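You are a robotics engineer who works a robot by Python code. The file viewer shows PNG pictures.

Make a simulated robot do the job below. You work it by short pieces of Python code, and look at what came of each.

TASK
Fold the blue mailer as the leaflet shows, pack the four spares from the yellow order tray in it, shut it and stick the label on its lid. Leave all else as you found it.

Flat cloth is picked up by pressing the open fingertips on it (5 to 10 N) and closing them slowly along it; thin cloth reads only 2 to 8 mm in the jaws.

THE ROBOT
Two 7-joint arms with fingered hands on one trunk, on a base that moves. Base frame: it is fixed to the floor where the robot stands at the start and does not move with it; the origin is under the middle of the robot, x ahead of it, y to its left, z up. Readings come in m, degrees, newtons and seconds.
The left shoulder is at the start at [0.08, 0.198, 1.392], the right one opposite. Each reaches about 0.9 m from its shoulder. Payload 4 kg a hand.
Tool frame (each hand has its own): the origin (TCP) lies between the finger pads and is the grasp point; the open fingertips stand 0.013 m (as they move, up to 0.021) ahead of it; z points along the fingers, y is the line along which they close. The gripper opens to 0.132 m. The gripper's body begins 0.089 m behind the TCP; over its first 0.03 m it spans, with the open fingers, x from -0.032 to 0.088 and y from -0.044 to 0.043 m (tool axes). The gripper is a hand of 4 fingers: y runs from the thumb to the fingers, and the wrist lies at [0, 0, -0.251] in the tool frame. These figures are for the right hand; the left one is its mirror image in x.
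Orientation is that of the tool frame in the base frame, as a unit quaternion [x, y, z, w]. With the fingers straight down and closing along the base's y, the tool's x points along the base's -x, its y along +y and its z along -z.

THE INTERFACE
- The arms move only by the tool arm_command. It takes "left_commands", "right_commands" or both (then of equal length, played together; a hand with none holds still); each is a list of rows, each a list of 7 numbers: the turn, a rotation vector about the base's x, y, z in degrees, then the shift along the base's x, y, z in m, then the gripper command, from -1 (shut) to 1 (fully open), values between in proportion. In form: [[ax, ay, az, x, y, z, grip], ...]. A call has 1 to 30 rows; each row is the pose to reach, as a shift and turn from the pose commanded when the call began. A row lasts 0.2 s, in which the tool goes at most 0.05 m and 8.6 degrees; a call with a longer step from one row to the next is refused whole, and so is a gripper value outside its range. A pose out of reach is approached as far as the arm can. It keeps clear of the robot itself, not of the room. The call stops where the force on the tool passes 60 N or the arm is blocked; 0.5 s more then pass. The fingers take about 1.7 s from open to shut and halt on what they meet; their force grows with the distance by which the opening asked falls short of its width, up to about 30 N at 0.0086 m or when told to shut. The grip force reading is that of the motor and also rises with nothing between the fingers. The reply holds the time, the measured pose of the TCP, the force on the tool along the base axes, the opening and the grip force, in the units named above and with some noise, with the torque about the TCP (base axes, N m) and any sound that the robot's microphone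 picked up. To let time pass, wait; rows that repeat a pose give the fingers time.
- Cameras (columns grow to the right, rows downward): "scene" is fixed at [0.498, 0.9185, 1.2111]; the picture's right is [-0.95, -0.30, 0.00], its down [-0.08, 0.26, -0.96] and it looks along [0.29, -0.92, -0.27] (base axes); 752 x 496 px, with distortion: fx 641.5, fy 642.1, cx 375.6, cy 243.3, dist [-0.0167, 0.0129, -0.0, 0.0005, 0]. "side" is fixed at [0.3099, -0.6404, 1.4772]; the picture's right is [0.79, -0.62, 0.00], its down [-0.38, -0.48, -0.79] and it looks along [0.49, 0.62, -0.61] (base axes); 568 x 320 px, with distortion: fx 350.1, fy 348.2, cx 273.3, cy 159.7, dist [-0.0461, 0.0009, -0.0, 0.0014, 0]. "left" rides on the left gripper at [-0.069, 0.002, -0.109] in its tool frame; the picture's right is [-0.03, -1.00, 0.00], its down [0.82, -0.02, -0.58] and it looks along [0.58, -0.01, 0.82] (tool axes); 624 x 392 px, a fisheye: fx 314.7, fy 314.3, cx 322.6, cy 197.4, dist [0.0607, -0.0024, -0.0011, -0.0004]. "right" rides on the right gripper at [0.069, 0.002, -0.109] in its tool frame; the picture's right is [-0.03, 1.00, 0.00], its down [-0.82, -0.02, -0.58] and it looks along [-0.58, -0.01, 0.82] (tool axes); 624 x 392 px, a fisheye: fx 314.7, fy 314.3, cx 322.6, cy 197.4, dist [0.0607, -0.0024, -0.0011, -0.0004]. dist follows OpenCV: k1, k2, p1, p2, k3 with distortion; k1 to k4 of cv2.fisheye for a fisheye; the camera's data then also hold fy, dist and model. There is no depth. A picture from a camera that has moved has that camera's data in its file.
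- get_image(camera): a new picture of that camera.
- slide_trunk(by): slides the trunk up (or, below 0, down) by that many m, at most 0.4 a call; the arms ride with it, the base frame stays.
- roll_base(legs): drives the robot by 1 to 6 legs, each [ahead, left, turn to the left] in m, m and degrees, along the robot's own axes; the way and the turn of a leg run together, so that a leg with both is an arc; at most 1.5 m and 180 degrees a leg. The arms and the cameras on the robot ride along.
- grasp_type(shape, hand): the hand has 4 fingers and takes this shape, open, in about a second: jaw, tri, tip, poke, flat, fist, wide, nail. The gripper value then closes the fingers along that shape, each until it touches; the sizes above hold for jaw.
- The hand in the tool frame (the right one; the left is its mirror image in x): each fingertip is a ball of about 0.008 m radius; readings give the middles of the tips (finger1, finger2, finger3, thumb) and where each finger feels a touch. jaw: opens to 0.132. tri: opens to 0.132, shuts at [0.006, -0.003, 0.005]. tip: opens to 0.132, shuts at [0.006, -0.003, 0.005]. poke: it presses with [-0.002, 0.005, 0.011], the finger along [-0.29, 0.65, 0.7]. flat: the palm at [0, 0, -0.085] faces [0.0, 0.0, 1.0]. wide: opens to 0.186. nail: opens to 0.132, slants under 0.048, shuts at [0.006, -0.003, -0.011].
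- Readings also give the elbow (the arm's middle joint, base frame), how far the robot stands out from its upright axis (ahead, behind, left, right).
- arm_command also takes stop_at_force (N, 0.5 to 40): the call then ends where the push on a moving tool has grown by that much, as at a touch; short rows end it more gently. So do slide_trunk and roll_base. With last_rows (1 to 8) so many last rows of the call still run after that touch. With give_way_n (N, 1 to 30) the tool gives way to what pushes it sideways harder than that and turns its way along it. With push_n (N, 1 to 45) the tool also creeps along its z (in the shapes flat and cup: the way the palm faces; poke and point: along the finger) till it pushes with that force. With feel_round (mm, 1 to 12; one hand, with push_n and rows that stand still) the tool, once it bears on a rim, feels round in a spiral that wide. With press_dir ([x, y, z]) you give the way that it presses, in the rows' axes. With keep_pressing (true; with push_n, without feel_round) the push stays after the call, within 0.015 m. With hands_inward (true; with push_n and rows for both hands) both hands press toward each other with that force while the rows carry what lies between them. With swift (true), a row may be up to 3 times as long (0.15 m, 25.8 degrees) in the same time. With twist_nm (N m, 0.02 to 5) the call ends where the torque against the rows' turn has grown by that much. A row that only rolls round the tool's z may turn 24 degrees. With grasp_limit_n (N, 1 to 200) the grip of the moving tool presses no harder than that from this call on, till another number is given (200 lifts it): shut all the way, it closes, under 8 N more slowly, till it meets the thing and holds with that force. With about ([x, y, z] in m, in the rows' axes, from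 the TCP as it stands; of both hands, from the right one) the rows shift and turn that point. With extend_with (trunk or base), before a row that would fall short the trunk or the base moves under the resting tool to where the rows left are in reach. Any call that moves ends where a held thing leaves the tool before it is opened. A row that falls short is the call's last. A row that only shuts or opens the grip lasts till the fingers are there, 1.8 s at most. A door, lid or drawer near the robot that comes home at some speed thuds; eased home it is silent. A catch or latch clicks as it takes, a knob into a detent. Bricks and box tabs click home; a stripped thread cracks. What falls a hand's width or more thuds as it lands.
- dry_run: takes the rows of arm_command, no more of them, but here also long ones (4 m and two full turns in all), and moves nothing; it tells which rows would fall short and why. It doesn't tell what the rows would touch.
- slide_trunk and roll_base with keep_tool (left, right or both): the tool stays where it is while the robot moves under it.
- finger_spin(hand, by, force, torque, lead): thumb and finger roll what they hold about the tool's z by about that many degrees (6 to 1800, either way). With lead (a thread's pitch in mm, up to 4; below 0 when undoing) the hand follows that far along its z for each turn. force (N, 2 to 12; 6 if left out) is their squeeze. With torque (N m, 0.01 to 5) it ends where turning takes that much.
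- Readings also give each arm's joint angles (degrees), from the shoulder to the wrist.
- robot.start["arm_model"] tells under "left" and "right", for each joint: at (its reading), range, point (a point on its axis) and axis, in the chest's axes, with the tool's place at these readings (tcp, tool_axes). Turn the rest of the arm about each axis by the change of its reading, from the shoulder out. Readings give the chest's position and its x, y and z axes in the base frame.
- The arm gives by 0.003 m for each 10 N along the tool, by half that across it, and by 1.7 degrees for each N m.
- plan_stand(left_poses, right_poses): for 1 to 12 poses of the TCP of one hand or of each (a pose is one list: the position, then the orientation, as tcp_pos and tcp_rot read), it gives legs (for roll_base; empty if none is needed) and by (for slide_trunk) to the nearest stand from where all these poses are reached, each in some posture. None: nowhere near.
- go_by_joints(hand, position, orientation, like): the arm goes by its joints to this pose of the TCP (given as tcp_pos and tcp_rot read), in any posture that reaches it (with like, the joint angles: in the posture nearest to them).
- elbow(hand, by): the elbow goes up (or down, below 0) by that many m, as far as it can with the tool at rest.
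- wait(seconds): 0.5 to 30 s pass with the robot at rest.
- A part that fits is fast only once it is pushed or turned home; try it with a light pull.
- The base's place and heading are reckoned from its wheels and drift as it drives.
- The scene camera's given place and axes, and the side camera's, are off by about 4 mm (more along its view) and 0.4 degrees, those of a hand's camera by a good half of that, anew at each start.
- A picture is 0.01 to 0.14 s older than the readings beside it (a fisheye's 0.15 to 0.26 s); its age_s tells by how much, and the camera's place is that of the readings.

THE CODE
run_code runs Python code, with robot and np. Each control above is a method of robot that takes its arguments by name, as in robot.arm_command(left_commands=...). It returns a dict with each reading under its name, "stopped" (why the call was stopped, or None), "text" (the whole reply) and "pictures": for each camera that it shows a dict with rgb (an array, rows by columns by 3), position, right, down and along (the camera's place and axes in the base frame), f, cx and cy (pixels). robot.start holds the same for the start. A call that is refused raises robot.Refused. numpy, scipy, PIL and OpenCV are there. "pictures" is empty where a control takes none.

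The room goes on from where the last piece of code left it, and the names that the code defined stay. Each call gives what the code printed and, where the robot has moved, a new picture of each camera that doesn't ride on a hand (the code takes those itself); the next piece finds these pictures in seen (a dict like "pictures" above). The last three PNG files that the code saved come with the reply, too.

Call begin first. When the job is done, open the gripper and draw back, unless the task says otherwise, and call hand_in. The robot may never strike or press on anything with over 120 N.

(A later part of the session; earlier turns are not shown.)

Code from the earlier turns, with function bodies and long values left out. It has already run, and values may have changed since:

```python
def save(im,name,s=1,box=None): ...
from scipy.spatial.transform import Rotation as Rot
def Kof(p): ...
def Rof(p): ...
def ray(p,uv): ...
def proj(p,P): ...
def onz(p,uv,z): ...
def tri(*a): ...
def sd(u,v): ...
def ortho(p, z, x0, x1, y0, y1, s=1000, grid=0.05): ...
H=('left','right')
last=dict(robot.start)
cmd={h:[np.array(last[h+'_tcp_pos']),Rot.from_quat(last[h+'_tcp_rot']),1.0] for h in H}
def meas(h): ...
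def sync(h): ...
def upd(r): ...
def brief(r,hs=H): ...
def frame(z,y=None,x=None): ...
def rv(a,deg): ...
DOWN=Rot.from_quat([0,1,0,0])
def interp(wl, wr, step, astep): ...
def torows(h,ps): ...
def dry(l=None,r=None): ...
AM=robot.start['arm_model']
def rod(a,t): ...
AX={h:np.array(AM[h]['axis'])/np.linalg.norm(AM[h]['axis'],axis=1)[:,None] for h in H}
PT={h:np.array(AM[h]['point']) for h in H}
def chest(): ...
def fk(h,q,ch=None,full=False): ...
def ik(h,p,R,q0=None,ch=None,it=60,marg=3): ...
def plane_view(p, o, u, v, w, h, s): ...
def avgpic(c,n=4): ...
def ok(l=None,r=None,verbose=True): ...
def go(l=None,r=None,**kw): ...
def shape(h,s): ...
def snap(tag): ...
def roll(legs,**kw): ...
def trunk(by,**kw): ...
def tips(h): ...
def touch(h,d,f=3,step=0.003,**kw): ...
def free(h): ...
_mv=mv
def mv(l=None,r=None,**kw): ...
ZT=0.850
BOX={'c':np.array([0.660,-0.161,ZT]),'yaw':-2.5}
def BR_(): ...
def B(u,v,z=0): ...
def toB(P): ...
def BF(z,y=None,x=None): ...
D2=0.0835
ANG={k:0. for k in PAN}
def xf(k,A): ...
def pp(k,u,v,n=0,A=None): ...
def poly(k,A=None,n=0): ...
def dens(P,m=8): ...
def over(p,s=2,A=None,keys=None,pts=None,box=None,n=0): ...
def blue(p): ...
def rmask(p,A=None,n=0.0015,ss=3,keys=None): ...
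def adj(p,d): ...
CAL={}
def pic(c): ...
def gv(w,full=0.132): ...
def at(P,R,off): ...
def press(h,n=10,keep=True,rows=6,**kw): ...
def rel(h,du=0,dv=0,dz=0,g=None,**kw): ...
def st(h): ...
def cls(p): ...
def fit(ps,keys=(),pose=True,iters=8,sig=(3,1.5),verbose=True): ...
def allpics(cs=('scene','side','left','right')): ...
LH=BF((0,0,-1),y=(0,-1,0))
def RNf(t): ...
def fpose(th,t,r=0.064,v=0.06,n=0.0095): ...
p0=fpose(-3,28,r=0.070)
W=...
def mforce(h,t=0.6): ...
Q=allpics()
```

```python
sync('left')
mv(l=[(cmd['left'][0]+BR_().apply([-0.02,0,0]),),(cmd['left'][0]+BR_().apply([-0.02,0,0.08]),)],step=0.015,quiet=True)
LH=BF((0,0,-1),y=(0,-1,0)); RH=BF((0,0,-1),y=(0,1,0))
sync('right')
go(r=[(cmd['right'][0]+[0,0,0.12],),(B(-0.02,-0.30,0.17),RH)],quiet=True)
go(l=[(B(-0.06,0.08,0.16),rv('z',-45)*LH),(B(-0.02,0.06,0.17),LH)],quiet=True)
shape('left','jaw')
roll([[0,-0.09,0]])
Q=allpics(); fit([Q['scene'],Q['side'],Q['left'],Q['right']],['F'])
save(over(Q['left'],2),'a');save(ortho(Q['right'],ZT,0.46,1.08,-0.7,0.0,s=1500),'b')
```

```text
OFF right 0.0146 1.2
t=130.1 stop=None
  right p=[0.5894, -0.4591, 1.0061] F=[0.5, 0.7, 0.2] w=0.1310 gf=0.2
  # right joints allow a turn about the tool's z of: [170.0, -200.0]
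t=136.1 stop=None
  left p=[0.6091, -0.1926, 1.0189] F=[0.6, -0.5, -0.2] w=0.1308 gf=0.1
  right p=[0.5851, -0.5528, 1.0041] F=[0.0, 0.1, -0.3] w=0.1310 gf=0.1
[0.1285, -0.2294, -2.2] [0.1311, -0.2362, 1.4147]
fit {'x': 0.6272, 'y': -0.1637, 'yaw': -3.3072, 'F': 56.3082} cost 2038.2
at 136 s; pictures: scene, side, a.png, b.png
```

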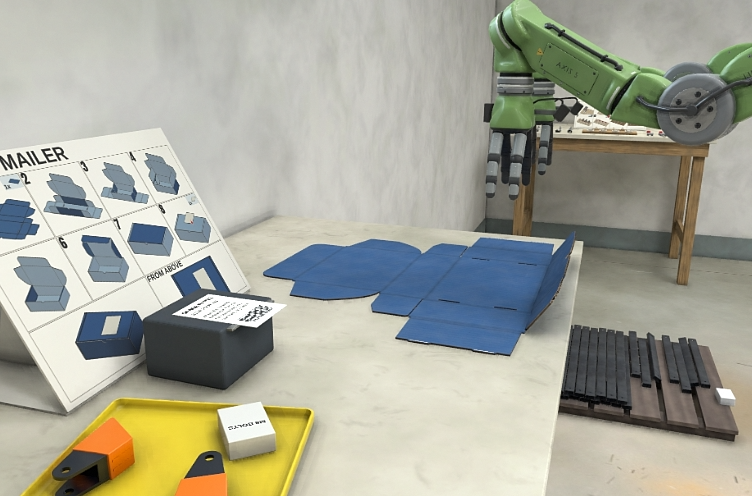

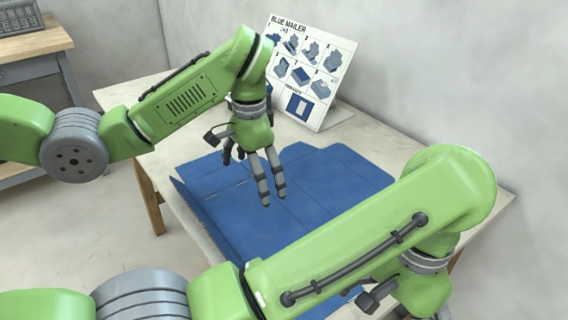

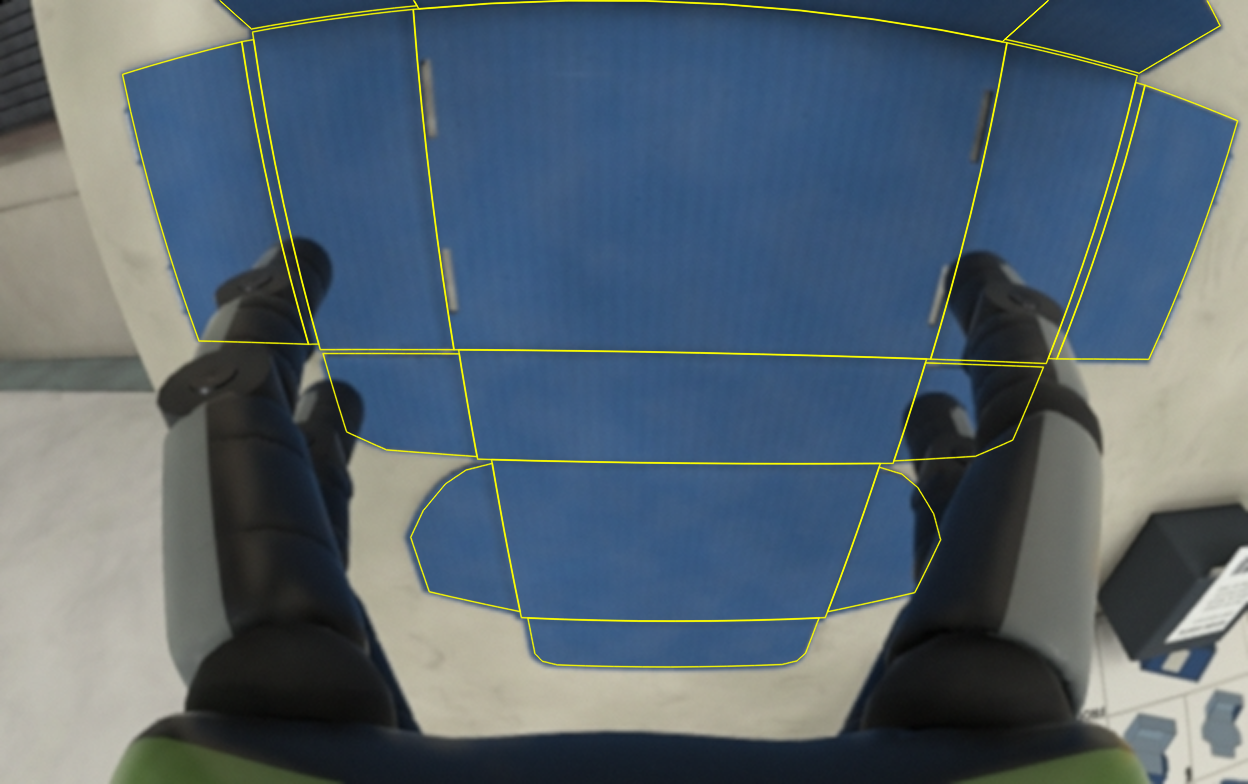

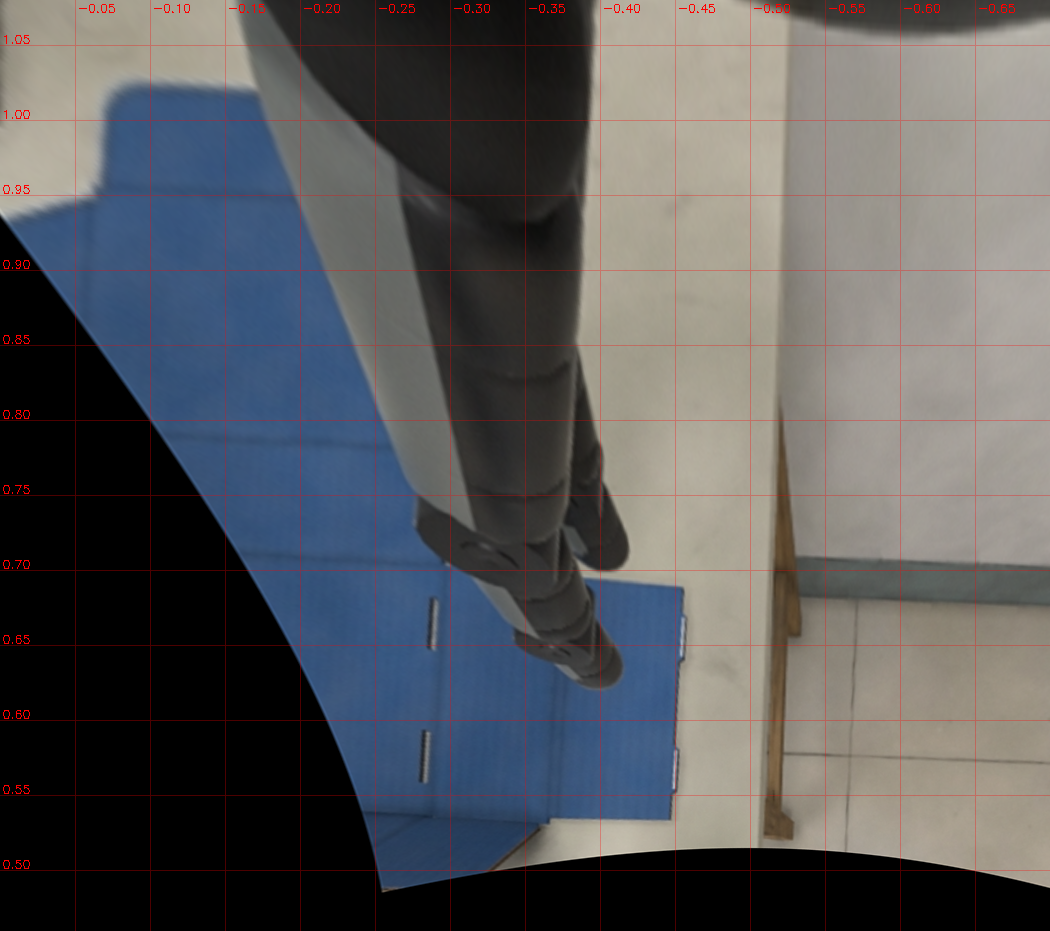

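```python
OFF=[np.zeros(3),0.]
def pic(c):
    p=robot.get_image(camera=c)['pictures'][c]
    if c in CAL:
        p=adj(p,CAL[c]); Rz=rv('z',OFF[1]); p=adj(p,np.r_[Rz.apply(p['position'])+OFF[0]-p['position'],Rz.as_rotvec()])
    return p
def recal(hs=('left','right')):
    Q=allpics(); fit([Q['scene'],Q['side']],[]); cb,yb=BOX['c'].copy(),BOX['yaw']
    fit([Q[h] for h in hs],[]); ca,ya=BOX['c'].copy(),BOX['yaw']
    Rz=rv('z',ya-yb); OFF[0]=Rz.apply(OFF[0]-cb)+ca; OFF[1]+=ya-yb; print('OFF',OFF)
recal()
TNb=np.array([0,-0.031,-0.011])
def kpose(th,tau,r=0.165,v=-0.168,n=0.0095):
    a=np.radians(th); P=B(D2+r*np.cos(a)+n*np.sin(a),v,0.0015+r*np.sin(a)-n*np.cos(a))
    R=BR_()*rv('y',-th)*rv('x',tau)*DOWN
    return (at(P,R,TNb),R)
def chain(h,poses,ch,q0=None,n=4):
    q=np.array(q0 if q0 is not None else last[h+'_joint angles']); out=[]; prev=None
    for p,R,*_ in poses:
        if prev is not None:
            d=(R*prev[1].inv()).as_rotvec()
            for k in range(1,n): q,e=ik(h,prev[0]+(p-prev[0])*k/n,Rot.from_rotvec(d*k/n)*prev[1],q,ch)
        q,e=ik(h,p,R,q,ch); out.append((q.copy(),e)); prev=(p,R)
    return out
keep=(BOX['c'].copy(),BOX['yaw'])
for yaw,c in ((-2.3,(0.59,-0.355)),(-15,(0.60,-0.315)),(-25,(0.615,-0.285))):
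    BOX['c'][:2]=c;BOX['yaw']=yaw
    for bx,zc in ((0.13,1.3),(0.2,1.35),(0.2,1.27)):
        ch=(np.array([bx,-0.235,zc]),rv('z',-2.2).as_matrix())
        o=chain('right',[kpose(0,30),kpose(30,45),kpose(60,60),kpose(90,70),kpose(115,80),kpose(135,90)],ch)
        ol=chain('left',[(B(-0.01,0,0.016),BF((0,0,-1),y=(0,-1,0)))],ch)
        print(yaw,bx,zc,[round(e,3) for q,e in o],round(ol[0][1],3),kpose(0,30)[0], o[0][0].round(),o[-1][0].round())
BOX['c'],BOX['yaw']=keep
```

```text
fit {'x': 0.6276, 'y': -0.1598, 'yaw': -2.9286} cost 1072.3
fit {'x': 0.6276, 'y': -0.1644, 'yaw': -3.4754} cost 946.8
OFF [array([0.0016, 0.0013, 0.    ]), -0.5468235559857115]
-2.3 0.13 1.3 [np.float64(0.07), np.float64(0.11), np.float64(0.165), np.float64(0.275), np.float64(0.34), np.float64(0.448)] 0.0 [ 0.8329 -0.5005  0.848 ] [ 13.  60. -14.  48. 161. 122.  38.] [ 19.  48. -23. 144. 161. 161. -82.]
-2.3 0.2 1.35 [np.float64(0.048), np.float64(0.099), np.float64(0.16), np.float64(0.286), np.float64(0.392), np.float64(0.081)] 0.0 [ 0.8329 -0.5005  0.848 ] [ 16.  52. -19.  60. 161. 124.  33.] [  46.   60.  -23.    5.  161.  161. -169.]
-2.3 0.2 1.27 [np.float64(0.009), np.float64(0.067), np.float64(0.158), np.float64(0.195), np.float64(0.188), np.float64(0.151)] 0.0 [ 0.8329 -0.5005  0.848 ] [ 17.  54. -12.  54. 161. 131.  31.] [  46.  -26.   92.    5.  161.  161. -154.]
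-15 0.13 1.3 [np.float64(0.053), np.float64(0.107), np.float64(0.171), np.float64(0.232), np.float64(0.2), np.float64(0.139)] 0.0 [ 0.8049 -0.5103  0.848 ] [ 15.  54. -17.  62. 161. 125.  48.] [  48.  -28.   92.    5.  161.  161. -153.]
-15 0.2 1.35 [np.float64(0.04), np.float64(0.105), np.float64(0.169), np.float64(0.237), np.float64(0.147), np.float64(0.088)] 0.0 [ 0.8049 -0.5103  0.848 ] [ 18.  44. -19.  74. 161. 126.  44.] [  57.  -39.   92.    5.  161.  161. -163.]
-15 0.2 1.27 [np.float64(0.001), np.float64(0.074), np.float64(0.154), np.float64(0.232), np.float64(0.271), np.float64(0.147)] 0.0 [ 0.8049 -0.5103  0.848 ] [ 19.  44. -12.  73. 161. 134.  42.] [  54.  -34.   92.    5.  161.  161. -159.]
-25 0.13 1.3 [np.float64(0.044), np.float64(0.099), np.float64(0.171), np.float64(0.222), np.float64(0.252), np.float64(0.238)] 0.0 [ 0.7829 -0.513   0.848 ] [ 16.  46. -14.  71. 161. 125.  58.] [ 26.  13. -23. 144. 161. 161. -89.]
-25 0.2 1.35 [np.float64(0.038), np.float64(0.106), np.float64(0.176), np.float64(0.237), np.float64(0.156), np.float64(0.089)] 0.0 [ 0.7829 -0.513   0.848 ] [ 19.  36. -17.  84. 161. 126.  54.] [  67.  -48.   92.    5.  161.  161. -169.]
-25 0.2 1.27 [np.float64(0.0), np.float64(0.073), np.float64(0.151), np.float64(0.213), np.float64(0.252), np.float64(0.16)] 0.0 [ 0.7829 -0.513   0.848 ] [ 20.  34.  -8.  85. 161. 135.  52.] [  67.  -63.   92.   30.  161.  161. -162.]
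at 136 s; pictures: none, as the robot has not moved
```

```python
keep=(BOX['c'].copy(),BOX['yaw'])
q0=np.array([10,30,20,50,-110,-130,-20.])
for yaw,c in ((-2.3,(0.59,-0.355)),(-15,(0.60,-0.315)),(-25,(0.615,-0.285))):
    BOX['c'][:2]=c;BOX['yaw']=yaw
    for bx,zc in ((0.13,1.3),(0.2,1.35),(0.2,1.27),(0.2,1.2)):
        ch=(np.array([bx,-0.235,zc]),rv('z',-2.2).as_matrix())
        o=chain('right',[kpose(0,30),kpose(30,45),kpose(60,60),kpose(90,70),kpose(115,80),kpose(135,90)],ch,q0)
        ol=chain('left',[(B(-0.01,0,0.016),BF((0,0,-1),y=(0,-1,0)))],ch)
        print(yaw,bx,zc,[float(round(e,3)) for q,e in o],round(ol[0][1],3), o[0][0].round(),o[3][0].round(),o[-1][0].round())
BOX['c'],BOX['yaw']=keep
```

```text
-2.3 0.13 1.3 [0.596, 0.494, 0.342, 0.219, 0.179, 0.215] 0.0 [  33.   32.   -5.   84. -161. -161.   23.] [  42.   22.   -5.   80. -161. -161.  -86.] [  43.   12.   -5.  101. -161. -161. -118.]
-2.3 0.2 1.35 [0.597, 0.478, 0.322, 0.217, 0.197, 0.246] 0.0 [  37.   29.  -14.  102. -161. -161.   26.] [  47.   16.  -14.   92. -161. -161.  -88.] [  45.    8.  -14.  106. -161. -161. -123.]
-2.3 0.2 1.27 [0.547, 0.426, 0.293, 0.178, 0.142, 0.187] 0.0 [  37.   35.  -15.  107. -161. -161.   36.] [  51.   21.  -15.  108. -161. -161.  -71.] [  48.   13.  -15.  118. -161. -161. -111.]
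-2.3 0.2 1.2 [0.504, 0.386, 0.261, 0.146, 0.093, 0.133] 0.0 [  37.   41.  -17.  111. -161. -161.   41.] [  52.   28.  -17.  113. -161. -161.  -62.] [  49.   18.  -17.  123. -161. -161. -105.]
-15 0.13 1.3 [0.589, 0.486, 0.307, 0.237, 0.25, 0.328] 0.0 [  38.   30.   -8.   92. -161. -161.   28.] [  23.   52.  -23.    5. -161. -161. -159.] [  20.   52.  -23.    5. -161. -161. -169.]
-15 0.2 1.35 [0.59, 0.471, 0.347, 0.233, 0.199, 0.24] 0.0 [  40.   30.  -18.  101. -161. -161.   29.] [  59.    9.  -18.  115. -161. -161.  -77.] [  52.    3.  -18.  121. -161. -161. -120.]
-15 0.2 1.27 [0.539, 0.419, 0.299, 0.194, 0.147, 0.178] 0.0 [  42.   35.  -20.  110. -161. -161.   38.] [  64.   13.  -20.  129. -161. -161.  -63.] [  56.    8.  -20.  133. -161. -161. -108.]
-15 0.2 1.2 [0.493, 0.377, 0.266, 0.169, 0.101, 0.117] 0.0 [  42.   41.  -21.  117. -161. -161.   47.] [  70.   15.  -23.  144. -161. -161.  -52.] [  57.   12.  -23.  139. -161. -161. -103.]
-25 0.13 1.3 [0.585, 0.479, 0.369, 0.275, 0.209, 0.22] 0.0 [  41.   31.  -15.   98. -161. -161.   32.] [  76.    3.  -23.  144. -161. -161.  -62.] [  47.    4.  -23.  109. -161. -161. -136.]
-25 0.2 1.35 [0.586, 0.471, 0.344, 0.253, 0.214, 0.247] 0.0 [  44.   29.  -21.  106. -161. -161.   31.] [  77.   -0.  -20.  141. -161. -161.  -64.] [  58.   -3.  -20.  128. -161. -161. -120.]
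-25 0.2 1.27 [0.531, 0.419, 0.295, 0.205, 0.162, 0.184] 0.0 [  47.   35.  -23.  119. -161. -161.   45.] [  77.    2.  -23.  144. -161. -161.  -62.] [  63.    2.  -23.  144. -161. -161. -107.]
-25 0.2 1.2 [0.481, 0.376, 0.265, 0.175, 0.119, 0.127] 0.0 [  48.   41.  -23.  128. -161. -161.   56.] [  80.    3.  -21.  144. -161. -161.  -54.] [  64.    2.  -23.  144. -161. -161. -104.]
at 136 s; pictures: none, as the robot has not moved
```

```python
def wrap(a): return (a+180)%360-180
def sang(a,b,ax):
    a=a-ax*(a@ax);b=b-ax*(b@ax); return np.degrees(np.arctan2(np.cross(a,b)@ax,a@b))
def aik(h,p,R,ch=None,q3s=None,marg=2):
    c,C=ch if ch is not None else chest()
    A=AX[h];P=PT[h];q0=np.array(AM[h]['at']);rg=np.array(AM[h]['range'])
    T0=np.array(AM[h]['tool_axes']).T; Rt=C.T@R.as_matrix(); pt=C.T@(np.array(p)-c)
    W0=P[5]; Rall=Rt@T0.T; W=pt+Rall@(W0-np.array(AM[h]['tcp']))
    d1=sang(W0-P[0],W-P[0],A[0]); R1=rod(A[0],np.radians(d1)); Wl=P[0]+R1.T@(W-P[0]); a=A[1]
    pr=lambda v:v-a*(v@a)
    sols=[]
    for q3 in (q3s if q3s is not None else np.arange(-24,94,4.)):
        R3=rod(a,np.radians(q3-q0[2])); U=pr(P[2]-P[1]+R3@(P[3]-P[2])); Fv=pr(R3@(W0-P[3])); D=pr(Wl-P[1])
        cs=(D@D-U@U-Fv@Fv)/(2*np.linalg.norm(U)*np.linalg.norm(Fv))
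        if abs(cs)>1: continue
        for sg in (1,-1):
            d4=wrap(sg*np.degrees(np.arccos(cs))-sang(U,Fv,a))
            if not rg[3,0]+marg<=q0[3]+d4<=rg[3,1]-marg: continue
            d2=sang(U+rod(a,np.radians(d4))@Fv,D,a)
            Ra=R1@rod(a,np.radians(d2+q3-q0[2]+d4)); Rw=Ra.T@Rall
            z=Rw@A[6]; w1,w2,u=A[4],A[5],A[6]; cc=w1@w2
            al=(cc*(w2@u)-w1@z)/(cc*cc-1); be=(cc*(w1@z)-w2@u)/(cc*cc-1); cr=np.cross(w1,w2)
            g2=(1-al*al-be*be-2*al*be*cc)/(cr@cr)
            if g2<0: continue
            for s2 in (1,-1):
                m=al*w1+be*w2+s2*np.sqrt(g2)*cr
                d6=sang(u,m,w2); d5=sang(m,z,w1)
                R7=(rod(w1,np.radians(d5))@rod(w2,np.radians(d6))).T@Rw; e=np.cross(u,[1,0,0]); d7=sang(e,R7@e,u)
                q=q0+np.array([d1,d2,q3-q0[2],d4,d5,d6,d7]); q=wrap(q)
                mg=np.minimum(q-rg[:,0],rg[:,1]-q)
                if mg.min()>=marg: sols.append(q)
    return np.array(sols).reshape(-1,7)
for h in H:
    s=aik(h,*meas(h)); print(last[h+'_joint angles']); print(s[::6].round()); print(fk(h,s[0])[0],meas(h)[0])
def summ(h,poses,ch=None):
    out=[]
    for p,R,*_ in poses:
        s=aik(h,p,R,ch); out.append('%d/%d'%((s[:,5]>0).sum(),(s[:,5]<0).sum()))
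    return ' '.join(out)
keep=(BOX['c'].copy(),BOX['yaw'])
for yaw,c in ((-2.3,(0.59,-0.355)),(-15,(0.60,-0.315)),(-25,(0.615,-0.285))):
    BOX['c'][:2]=c;BOX['yaw']=yaw
    for bx,zc in ((0.13,1.3),(0.2,1.35),(0.2,1.27),(0.2,1.2)):
        ch=(np.array([bx,-0.235,zc]),rv('z',-2.2).as_matrix())
        print(yaw,bx,zc,summ('right',[kpose(0,30),kpose(30,45),kpose(60,60),kpose(90,70),kpose(115,80),kpose(135,90)],ch),'| L',summ('left',[(B(-0.01,0,0.016),BF((0,0,-1),y=(0,-1,0)))],ch))
BOX['c'],BOX['yaw']=keep
```

```text
[-19.1, -4.0, 50.4, 72.1, 104.5, 165.1, 32.5]
[[ -19.   -7.   56.   67.   69. -158.   -3.]
 [ -19.  -12.   68.   56.   60. -147.  -12.]
 [ -19.  -16.   80.   44.   52. -138.  -20.]
 [ -19.  -20.   92.   30.   46. -128.  -26.]]
[ 0.6091 -0.1927  1.0189] [ 0.6091 -0.1926  1.0189]
[14.6, -16.1, 68.0, 60.1, 119.0, 148.2, 15.1]
[[  15.  -11.   56.   70.   68. -158.  -36.]
 [  15.  -16.   68.   60.   59. -147.  -45.]
 [  15.  -21.   80.   48.   52. -138.  -52.]
 [  15.  -25.   92.   34.   46. -128.  -58.]]
[ 0.585  -0.5528  1.0042] [ 0.5851 -0.5528  1.0041]
-2.3 0.13 1.3 0/0 4/18 23/23 24/24 0/0 0/0 | L 27/27
-2.3 0.2 1.35 0/0 3/22 26/26 26/26 0/0 0/0 | L 30/30
-2.3 0.2 1.27 0/14 0/26 29/29 30/30 0/0 0/0 | L 12/12
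-2.3 0.2 1.2 15/17 0/27 30/30 30/30 0/0 0/0 | L 4/4
-15 0.13 1.3 0/0 8/25 30/30 30/30 30/30 0/0 | L 29/29
-15 0.2 1.35 0/17 10/28 30/30 30/30 0/0 0/0 | L 30/30
-15 0.2 1.27 7/21 3/30 30/30 30/30 0/0 0/0 | L 11/11
-15 0.2 1.2 19/23 0/30 30/30 30/30 22/0 0/0 | L 3/3
-25 0.13 1.3 0/17 9/29 30/30 30/30 30/26 30/17 | L 24/24
-25 0.2 1.35 0/21 13/30 30/30 30/30 30/27 0/0 | L 30/30
-25 0.2 1.27 8/25 2/30 30/30 28/28 27/27 0/0 | L 10/10
-25 0.2 1.2 21/27 0/30 30/30 26/26 26/26 0/0 | L 2/2
at 136 s; pictures: none, as the robot has not moved
```

```python
def gj(h,p,R,like=None):
    kw={} if like is None else {'like':[float(x) for x in like]}
    r=upd(robot.go_by_joints(hand=h,position=[float(x) for x in p],orientation=R.as_quat().tolist(),**kw)); sync(h); brief(r,[h]); print(r[h+'_joint angles']); return r
try:
    gj('right',(0.58,-0.56,1.04),RH,[15,-16,68,60,59,-147,-45])
except robot.Refused as e: print('refused',e)
```

```text
t=143.1 stop=None
  right p=[0.5801, -0.56, 1.0409] F=[-0.2, 0.2, 0.5] w=0.1310 gf=0.0
[16.8, -14.8, 67.0, 66.0, 74.3, -163.7, -32.0]
at 143 s; pictures: scene, side
```

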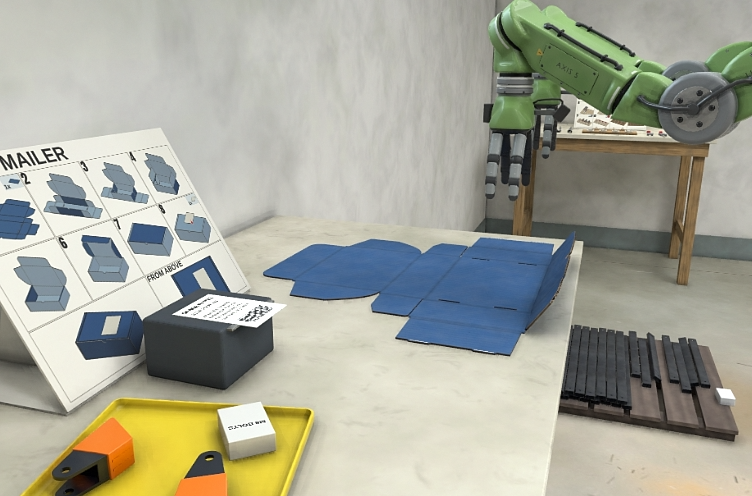

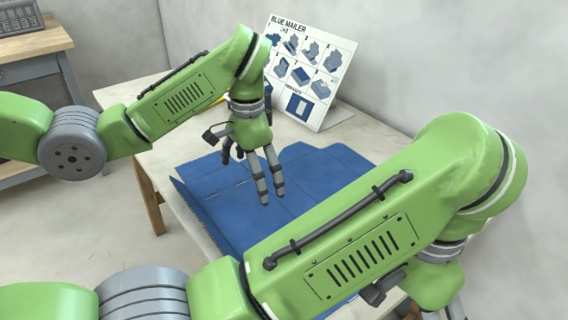

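```python
go(l=((0.58,-0.02,1.02),),quiet=True)
s=aik('left',np.array((0.58,-0.02,1.02)),LH); s=s[s[:,5]<0]; like=s[len(s)//3]; print(like)
gj('left',(0.58,-0.02,1.02),LH,like)
go(r=((0.56,-0.62,1.02),),quiet=True)
LH=BF((0,0,-1),y=(0,-1,0))
go(l=[(B(0.01,0,0.15),LH),(B(0.01,0,0.03),)],quiet=True)
touch('left',(0,0,-0.025),f=3)
def drag(h,c1,yaw1,n=12,step=0.006,astep=1.5):
    c0=BOX['c'].copy(); c1=np.array([*c1[:2],ZT]); dR=rv('z',yaw1-BOX['yaw'])
    T=(c1+dR.apply(cmd[h][0]-c0),dR*cmd[h][1])
    assert ok(**{h[0]:T})
    mv(**{h[0]:[(None,)]*3+[T]},step=step,astep=astep,push_n=n); BOX['c']=c1;BOX['yaw']=yaw1
drag('left',(0.612,-0.26),-15)
Q=allpics(); fit([Q['scene'],Q['side'],Q['right']],[],sig=(6,2))
save(over(Q['right'],2),'a');save(over(Q['scene'],3,box=(300,200,620,370)),'b')
```

```text
[   4.5229  -27.9817   76.       65.5527   61.8059 -149.9984  -33.3049]
t=151.7 stop=None
  left p=[0.5806, -0.0198, 1.0206] F=[0.2, 0.4, -0.7] w=0.1308 gf=0.0
[4.7, -33.7, 91.3, 54.8, 59.6, -147.4, -35.6]
t=157.1 stop=stopped in row 7 (left hand): the force on the tool changed by as much as was asked; the commanded pose now lies on the row's line, as far along as the tool got
  left p=[0.6365, -0.1656, 0.866] F=[0.1, -0.2, 0.8] w=0.1314 gf=0.1
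  # left_touch: [[-0.0179, 0.0738, 0.0134], -, -, -]
  # left joints allow a turn about the tool's z of: [140.0, -220.0]
  # stopped in row 7 (left hand): the force on the tool changed by as much as was asked; the commanded pose now lies on the row's line, as far along as the tool got
t=161.6 stop=None
  left p=[0.6224, -0.2625, 0.864] F=[1.3, 3.5, 13.3] w=0.1314 gf=0.1
  # left_touch: [[-0.0194, 0.0745, 0.011], [0.0178, 0.0751, 0.0112], [0.0173, -0.0748, 0.0105], [-0.0193, -0.0756, 0.0114]]
  # left joints allow a turn about the tool's z of: [130.0, -220.0]
fit {'x': 0.6195, 'y': -0.221, 'yaw': -6.0365} cost 1058.9
at 162 s; pictures: scene, side, a.png, b.png
```

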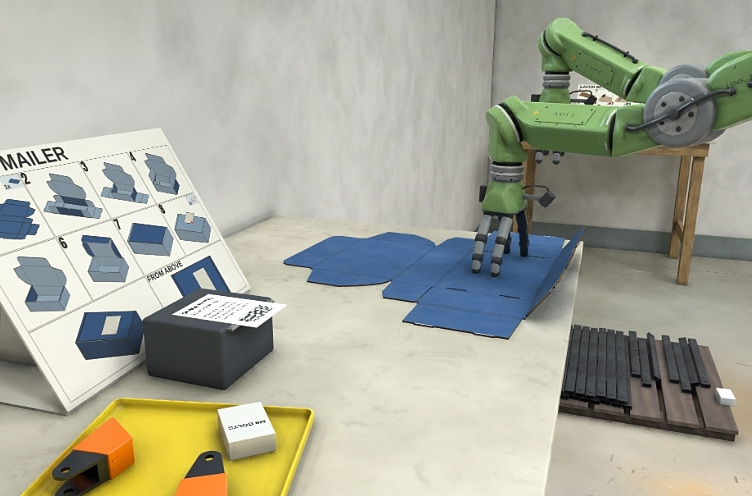

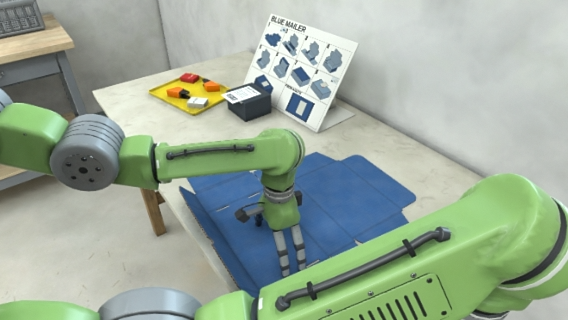

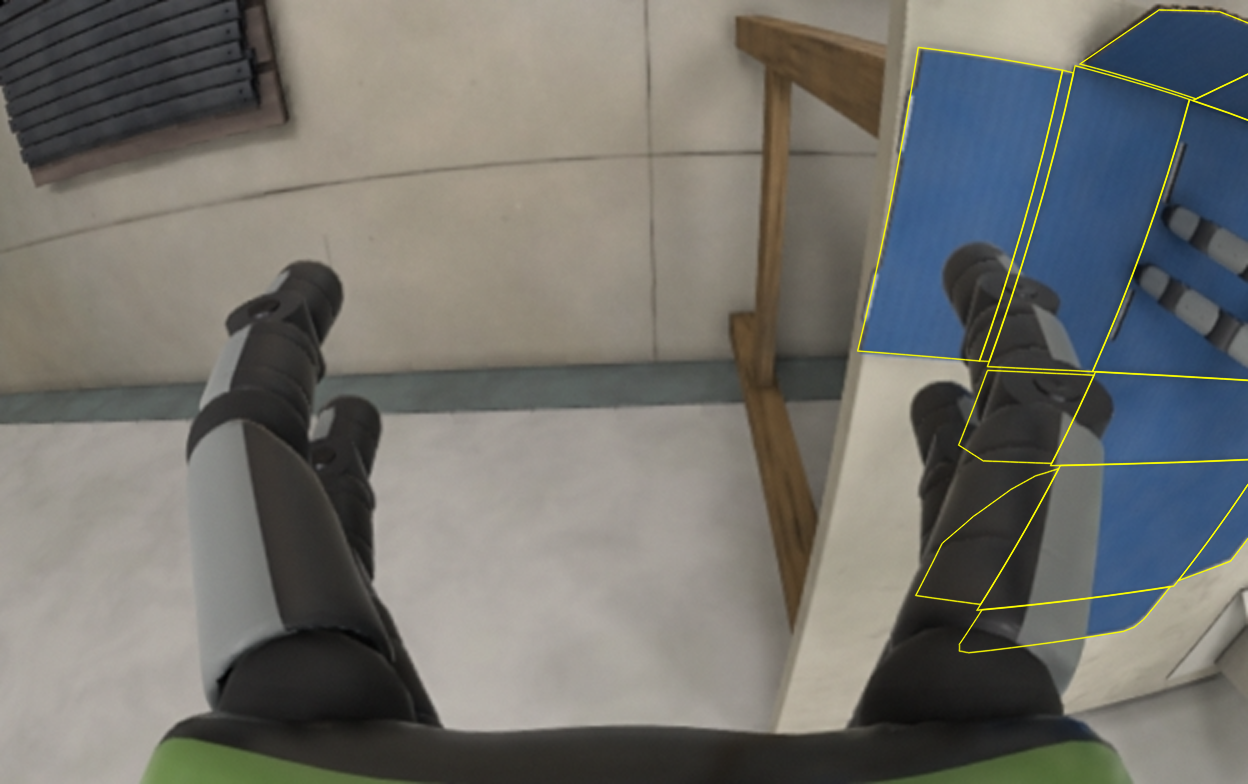

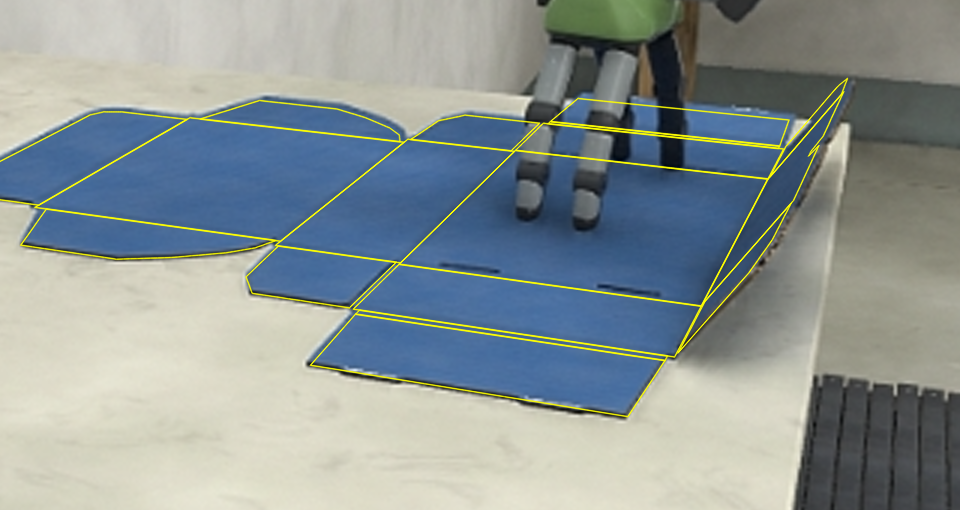

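```python
def unpress(h,dz=0.03):
    _mv(**{h[0]:(cmd[h][0]+[0,0,dz],)},quiet=True); sync(h)
unpress('left')
go(l=((B(0.0,0.0,0.15),)),quiet=True)
Q=allpics(); fit([Q['left'],Q['right']],['F'])
def fgrip(th,r=0.056,v=0.0,sgn=-1):
    a=np.radians(th); return (B(-D2-r*np.cos(a),v,0.0015+r*np.sin(a)),BF((np.cos(a),0,-np.sin(a)),y=(sgn*np.sin(a),0,sgn*np.cos(a))))
th=ANG['F']
W=[(B(-0.05,0.0,0.15),rv('z',-45)*BF((0,0,-1),y=(0,-1,0)),gv(0.045)),fgrip(th,r=0.135),fgrip(th,r=0.10),fgrip(th)]
print(summ('left',W)); print(ok(l=W))
g=fgrip(th); c1=np.array([0.612,-0.30,ZT]); dR=rv('z',-20-BOX['yaw']); T=(c1+dR.apply(g[0]-BOX['c']),dR*g[1]); print(ok(l=W+[T]))
```

```text
fit {'x': 0.6178, 'y': -0.219, 'yaw': -6.383, 'F': 54.6469} cost 1410.9
8/8 17/17 21/21 24/24
True
True
at 164 s; pictures: scene, side
```

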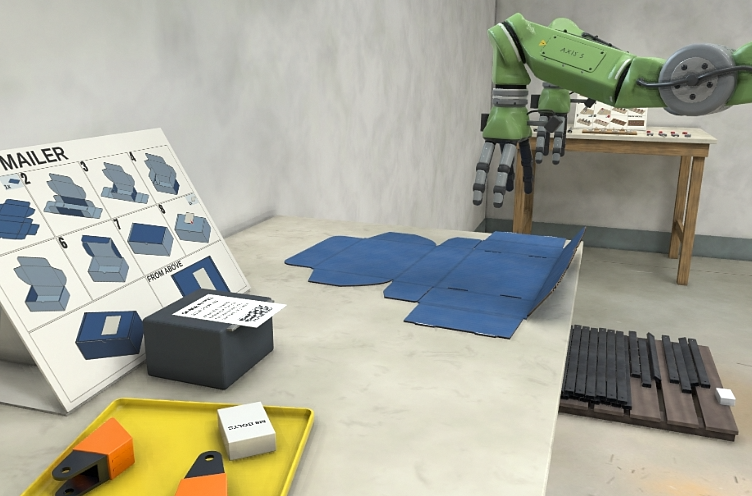

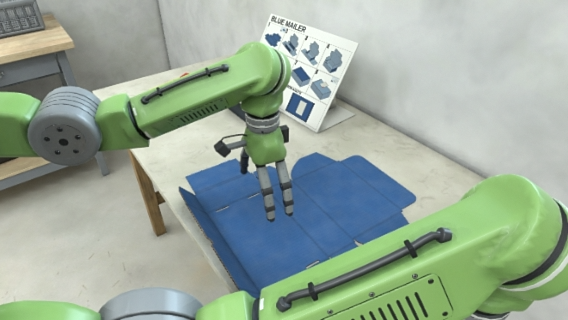

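```python
go(l=W[:2],quiet=True); go(l=W[2:],step=0.015,quiet=True); st('left')
mv(l=[(None,None,-1)]*2,grasp_limit_n=14); 
save(over(pic('left'),2),'a')
def carry(h,c1,yaw1,step=0.012,astep=2.5,**kw):
    c0=BOX['c'].copy(); c1=np.array([*c1[:2],ZT]); dR=rv('z',yaw1-BOX['yaw']); n=max(1,int(abs(yaw1-BOX['yaw'])/15)+1)
    Ws=[]
    for k in range(1,n+1):
        d=rv('z',(yaw1-BOX['yaw'])*k/n); Ws.append((c0+(c1-c0)*k/n+d.apply(cmd[h][0]-c0),d*cmd[h][1]))
    go(**{h[0]:Ws},step=step,astep=astep,**kw); BOX['c']=c1;BOX['yaw']=yaw1
carry('left',(0.612,-0.30),-20)
Q=allpics(); fit([Q['scene'],Q['side'],Q['right']],['F'],sig=(5,2))
save(over(Q['right'],2),'b')
```

```text
left F [-1.9 -0.3  1.3] tips [[-0.1379, 0.0163, 0.0232], [-0.1371, -0.0193, 0.0244], [-0.0883, -0.0198, 0.0595], [-0.088, 0.0173, 0.0583]] []
t=171.8 stop=None
  left p=[0.5027, -0.2077, 0.8951] F=[0.3, 0.1, 0.7] w=0.0000 gf=13.5
  # left_mean force: [-0.09, -0.09, 0.09]
  # left_touch: [[-0.0179, 0.002, 0.0043], [0.0185, 0.0018, 0.0042], [0.0178, -0.0015, 0.0035], [-0.0192, -0.0011, 0.004]]
  # right_mean force: [-0.04, -0.15, 0.08]
  # left joints allow a turn about the tool's z of: [60.0, -280.0]
t=173.5 stop=None
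  left p=[0.504, -0.2623, 0.896] F=[0.2, -0.2, 0.3] w=0.0000 gf=13.8
  # left_touch: [[-0.019, 0.0027, 0.0045], [0.0178, 0.002, 0.005], [0.0189, -0.001, 0.0034], [-0.0189, 0.0001, 0.0047]]
  # left joints allow a turn about the tool's z of: [40.0, -290.0]
fit {'x': 0.6131, 'y': -0.2999, 'yaw': -18.5673, 'F': 53.9112} cost 1216.2
at 174 s; pictures: scene, side, a.png, b.png
```

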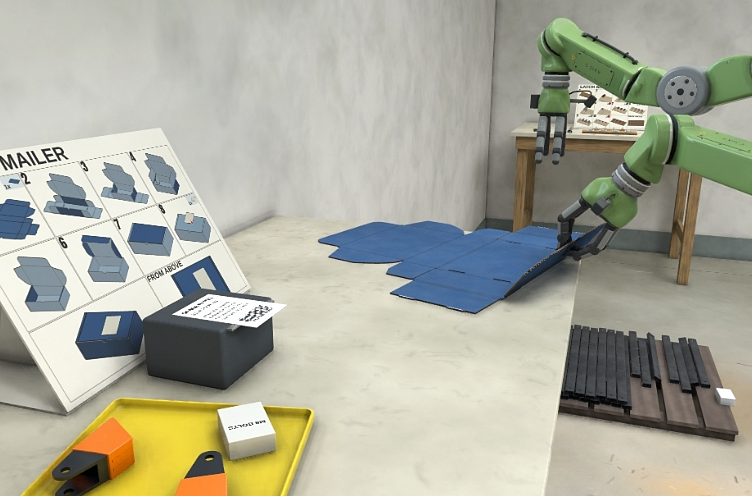

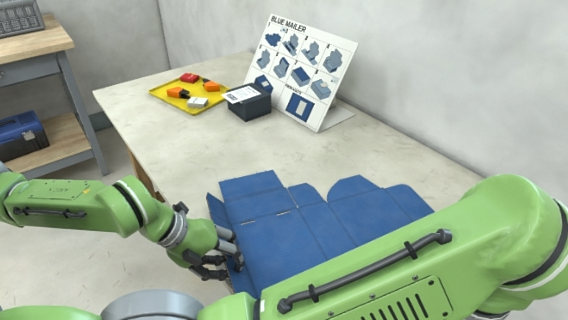

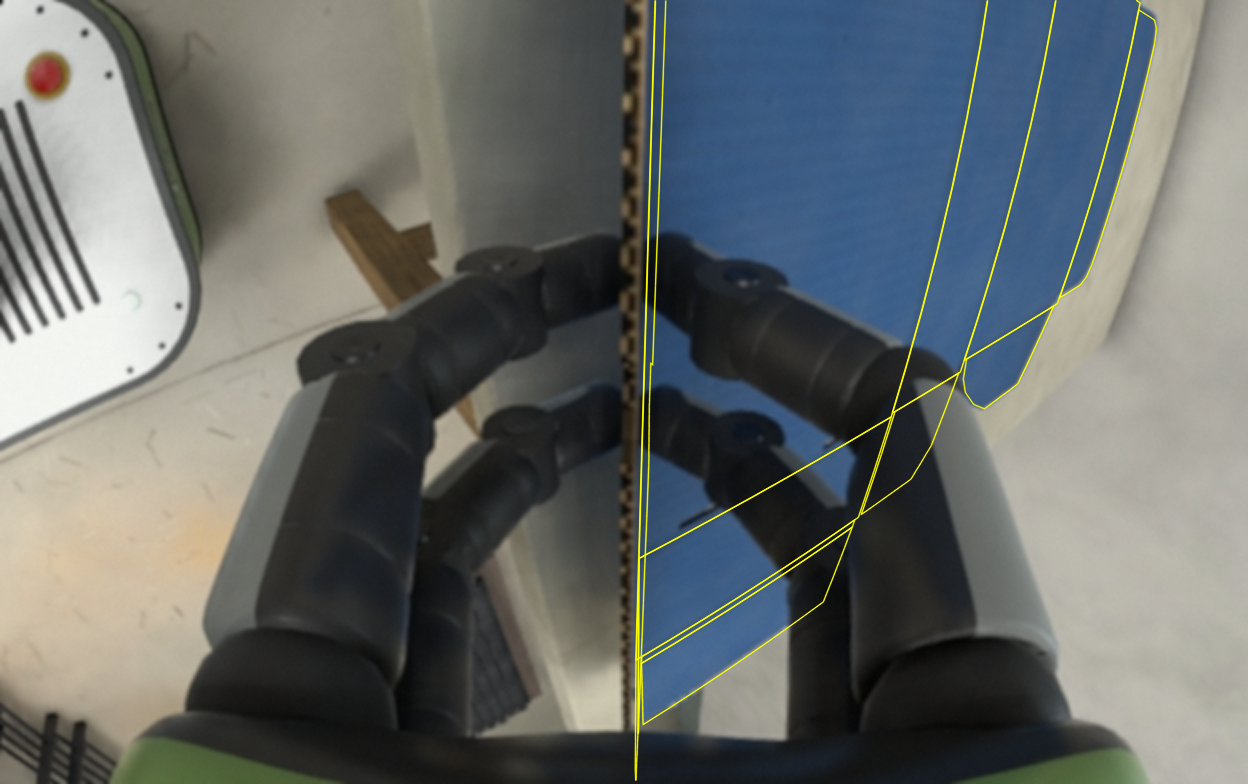

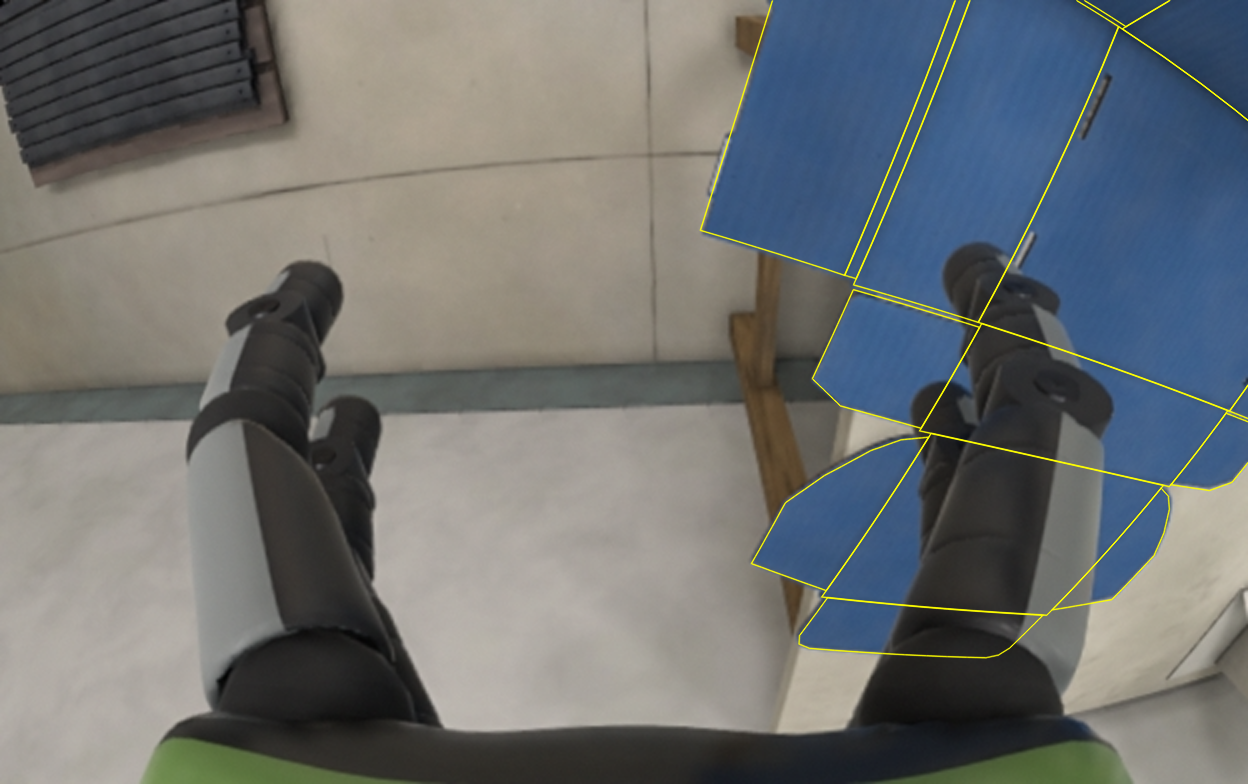

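```python
mv(l=(None,None,gv(0.045)),quiet=True,grasp_limit_n=200)
th=ANG['F']; LH=BF((0,0,-1),y=(0,-1,0))
go(l=[fgrip(th,r=0.135),(B(-0.05,0.0,0.15),rv('z',-45)*LH),(B(-0.005,0.0,0.12),LH,1)],quiet=True)
Q=allpics(); fit([Q['left'],Q['right']],['F'])
KP=lambda:[kpose(-3,32,v=-0.20),kpose(0,32,v=-0.172),kpose(15,42,v=-0.165),kpose(30,52,v=-0.157),kpose(60,65,v=-0.15),kpose(90,70,v=-0.15),kpose(115,70,v=-0.15),kpose(138,70,v=-0.15)]
for bx,zc in ((0.13,1.3),(0.17,1.35),(0.17,1.3),(0.2,1.37),(0.2,1.33),(0.2,1.29)):
    ch=(np.array([bx,-0.235,zc]),rv('z',-2.2).as_matrix())
    print(bx,zc,summ('right',KP(),ch),'| L',summ('left',[(B(-0.005,0,0.016),LH),(B(-0.005,0,0.1),LH),(B(0,0.25,0.016),BF((0,0,-1),y=(-1,0,0)))],ch))
print(last['chest position'],last['left_elbow'],last['right_elbow'])
```

```text
fit {'x': 0.612, 'y': -0.3005, 'yaw': -18.4858, 'F': 56.8497} cost 1506.6
0.13 1.3 0/0 0/14 0/20 24/24 30/30 30/30 30/21 30/14 | L 28/28 9/9 28/28
0.17 1.35 0/14 0/13 0/21 25/25 30/30 30/30 30/18 27/10 | L 29/29 12/12 29/29
0.17 1.3 0/14 0/17 0/24 27/27 30/30 30/30 30/25 30/6 | L 19/19 6/6 19/19
0.2 1.37 0/13 0/16 1/23 26/26 30/30 30/30 30/20 21/4 | L 30/30 13/13 30/30
0.2 1.33 0/16 0/19 0/25 28/28 30/30 30/30 30/25 26/2 | L 30/30 8/8 30/30
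0.2 1.29 0/19 0/21 0/26 21/30 30/30 30/30 30/30 30/0 | L 14/14 3/3 14/14
[0.1301, -0.2313, 1.3816] [0.3497, -0.1234, 1.1937] [0.3006, -0.4838, 1.169]
at 180 s; pictures: scene, side
```

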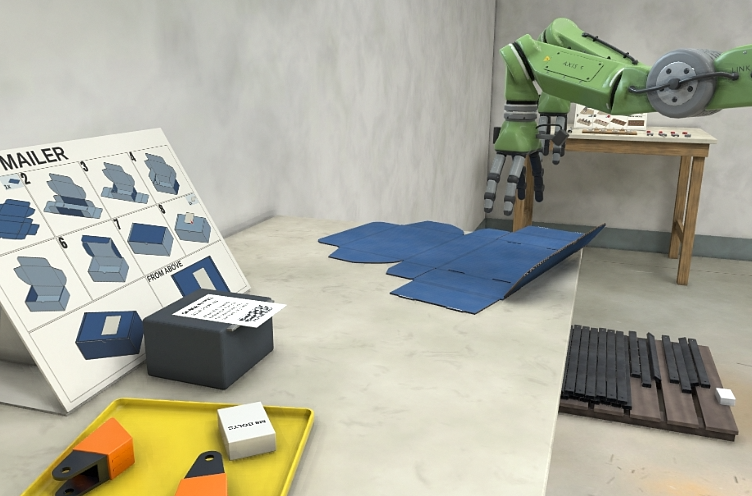

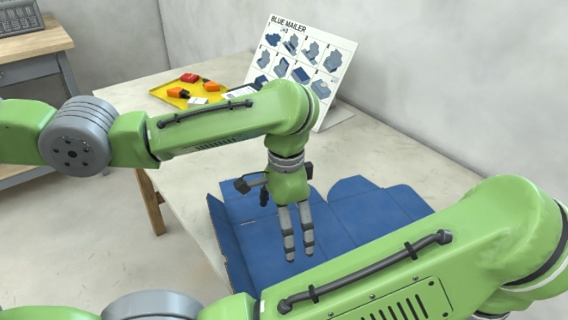

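```python
roll([[0.05,0,0]]); trunk(-0.035)
upd(robot.wait(seconds=0.5)); sync('left');sync('right')
recal()
LH=BF((0,0,-1),y=(0,-1,0))
go(l=[(B(-0.005,0.0,0.10),LH),(B(-0.005,0,0.028),)],quiet=True)
touch('left',(0,0,-0.025),f=3,quiet=True); press('left',22)
shape('right','nail')
k0=kpose(-3,32,v=-0.205)
W=[(k0[0]+[-0.05,-0.02,0.10],k0[1],-0.3),(k0[0]+[0,0,0.03],)]
print(ok(r=W+KP()))
go(r=W)
Q=allpics(); save(over(Q['right'],2),'a')
```

```text
t=181.1 stop=None
  left p=[0.6627, -0.2997, 0.9678] F=[0.7, 0.3, 0.4] w=0.1322 gf=0.1
  right p=[0.6154, -0.6219, 1.0165] F=[0.2, 0.3, 0.3] w=0.1310 gf=0.0
[0.1782, -0.2316, -2.0] [0.1873, -0.234, 1.382]
t=182.2 stop=None
  left p=[0.6575, -0.3006, 0.9373] F=[0.4, 0.2, -0.7] w=0.1322 gf=0.0
  right p=[0.609, -0.6217, 0.9845] F=[-0.9, -0.4, -0.3] w=0.1310 gf=0.0
[0.1796, -0.2342, 1.3479]
fit {'x': 0.6114, 'y': -0.3021, 'yaw': -18.6346} cost 1056.1
fit {'x': 0.6136, 'y': -0.3007, 'yaw': -18.5075} cost 1935.5
OFF [array([0.0031, 0.0014, 0.    ]), -0.41967157591234727]
t=186.0 stop=stopped in row 7 (left hand): the force on the tool changed by as much as was asked; the commanded pose now lies on the row's line, as far along as the tool got
  left p=[0.6115, -0.2982, 0.8654] F=[-1.4, 0.2, 1.5] w=0.1316 gf=0.0
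  # left_touch: [[-0.018, 0.0741, 0.0134], [0.0178, 0.0743, 0.0136], [0.0183, -0.0737, 0.0132], -]
  # left joints allow a turn about the tool's z of: [150.0, -210.0]
  # stopped in row 7 (left hand): the force on the tool changed by as much as was asked; the commanded pose now lies on the row's line, as far along as the tool got
t=187.7 stop=None
  left p=[0.611, -0.2997, 0.8639] F=[-2.2, 1.4, 21.6] w=0.1318 gf=0.1
  # left_mean force: [-2.27, 1.59, 17.94]
  # left_still pressing with: 22
  # left_touch: [[-0.0189, 0.0767, 0.0107], [0.0174, 0.0741, 0.011], [0.018, -0.0753, 0.0117], [-0.0196, -0.0773, 0.0115]]
  # right_mean force: [-0.02, -0.01, 0.09]
  # left joints allow a turn about the tool's z of: [150.0, -210.0]
DRY: right hand would fall short: row 10 (row 10: joint 7 at its end (1 is at the shoulder); short by 0.032 m and 11.0 degrees; another posture of the arm reaches the last pose; with extend_with the robot looks for a place from which the rows are in reach)
right fingertips at the last pose, as now bent (base frame): [[0.506, -0.367, 0.888], [0.48, -0.359, 0.912], [0.552, -0.437, 1.015], [0.578, -0.445, 0.991]]
False
t=190.9 stop=None
  right p=[0.7925, -0.5425, 0.8718] F=[0.1, 0.1, -0.5] w=0.0480 gf=0.1
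  # left_still pressing with: 22
  # left_touch: [[-0.0188, 0.0769, 0.0107], [0.0172, 0.0745, 0.0109], [0.0177, -0.0745, 0.0119], [-0.0195, -0.0759, 0.0106]]
  # right joints allow a turn about the tool's z of: [240.0, -110.0]
at 191 s; pictures: scene, side, a.png
```

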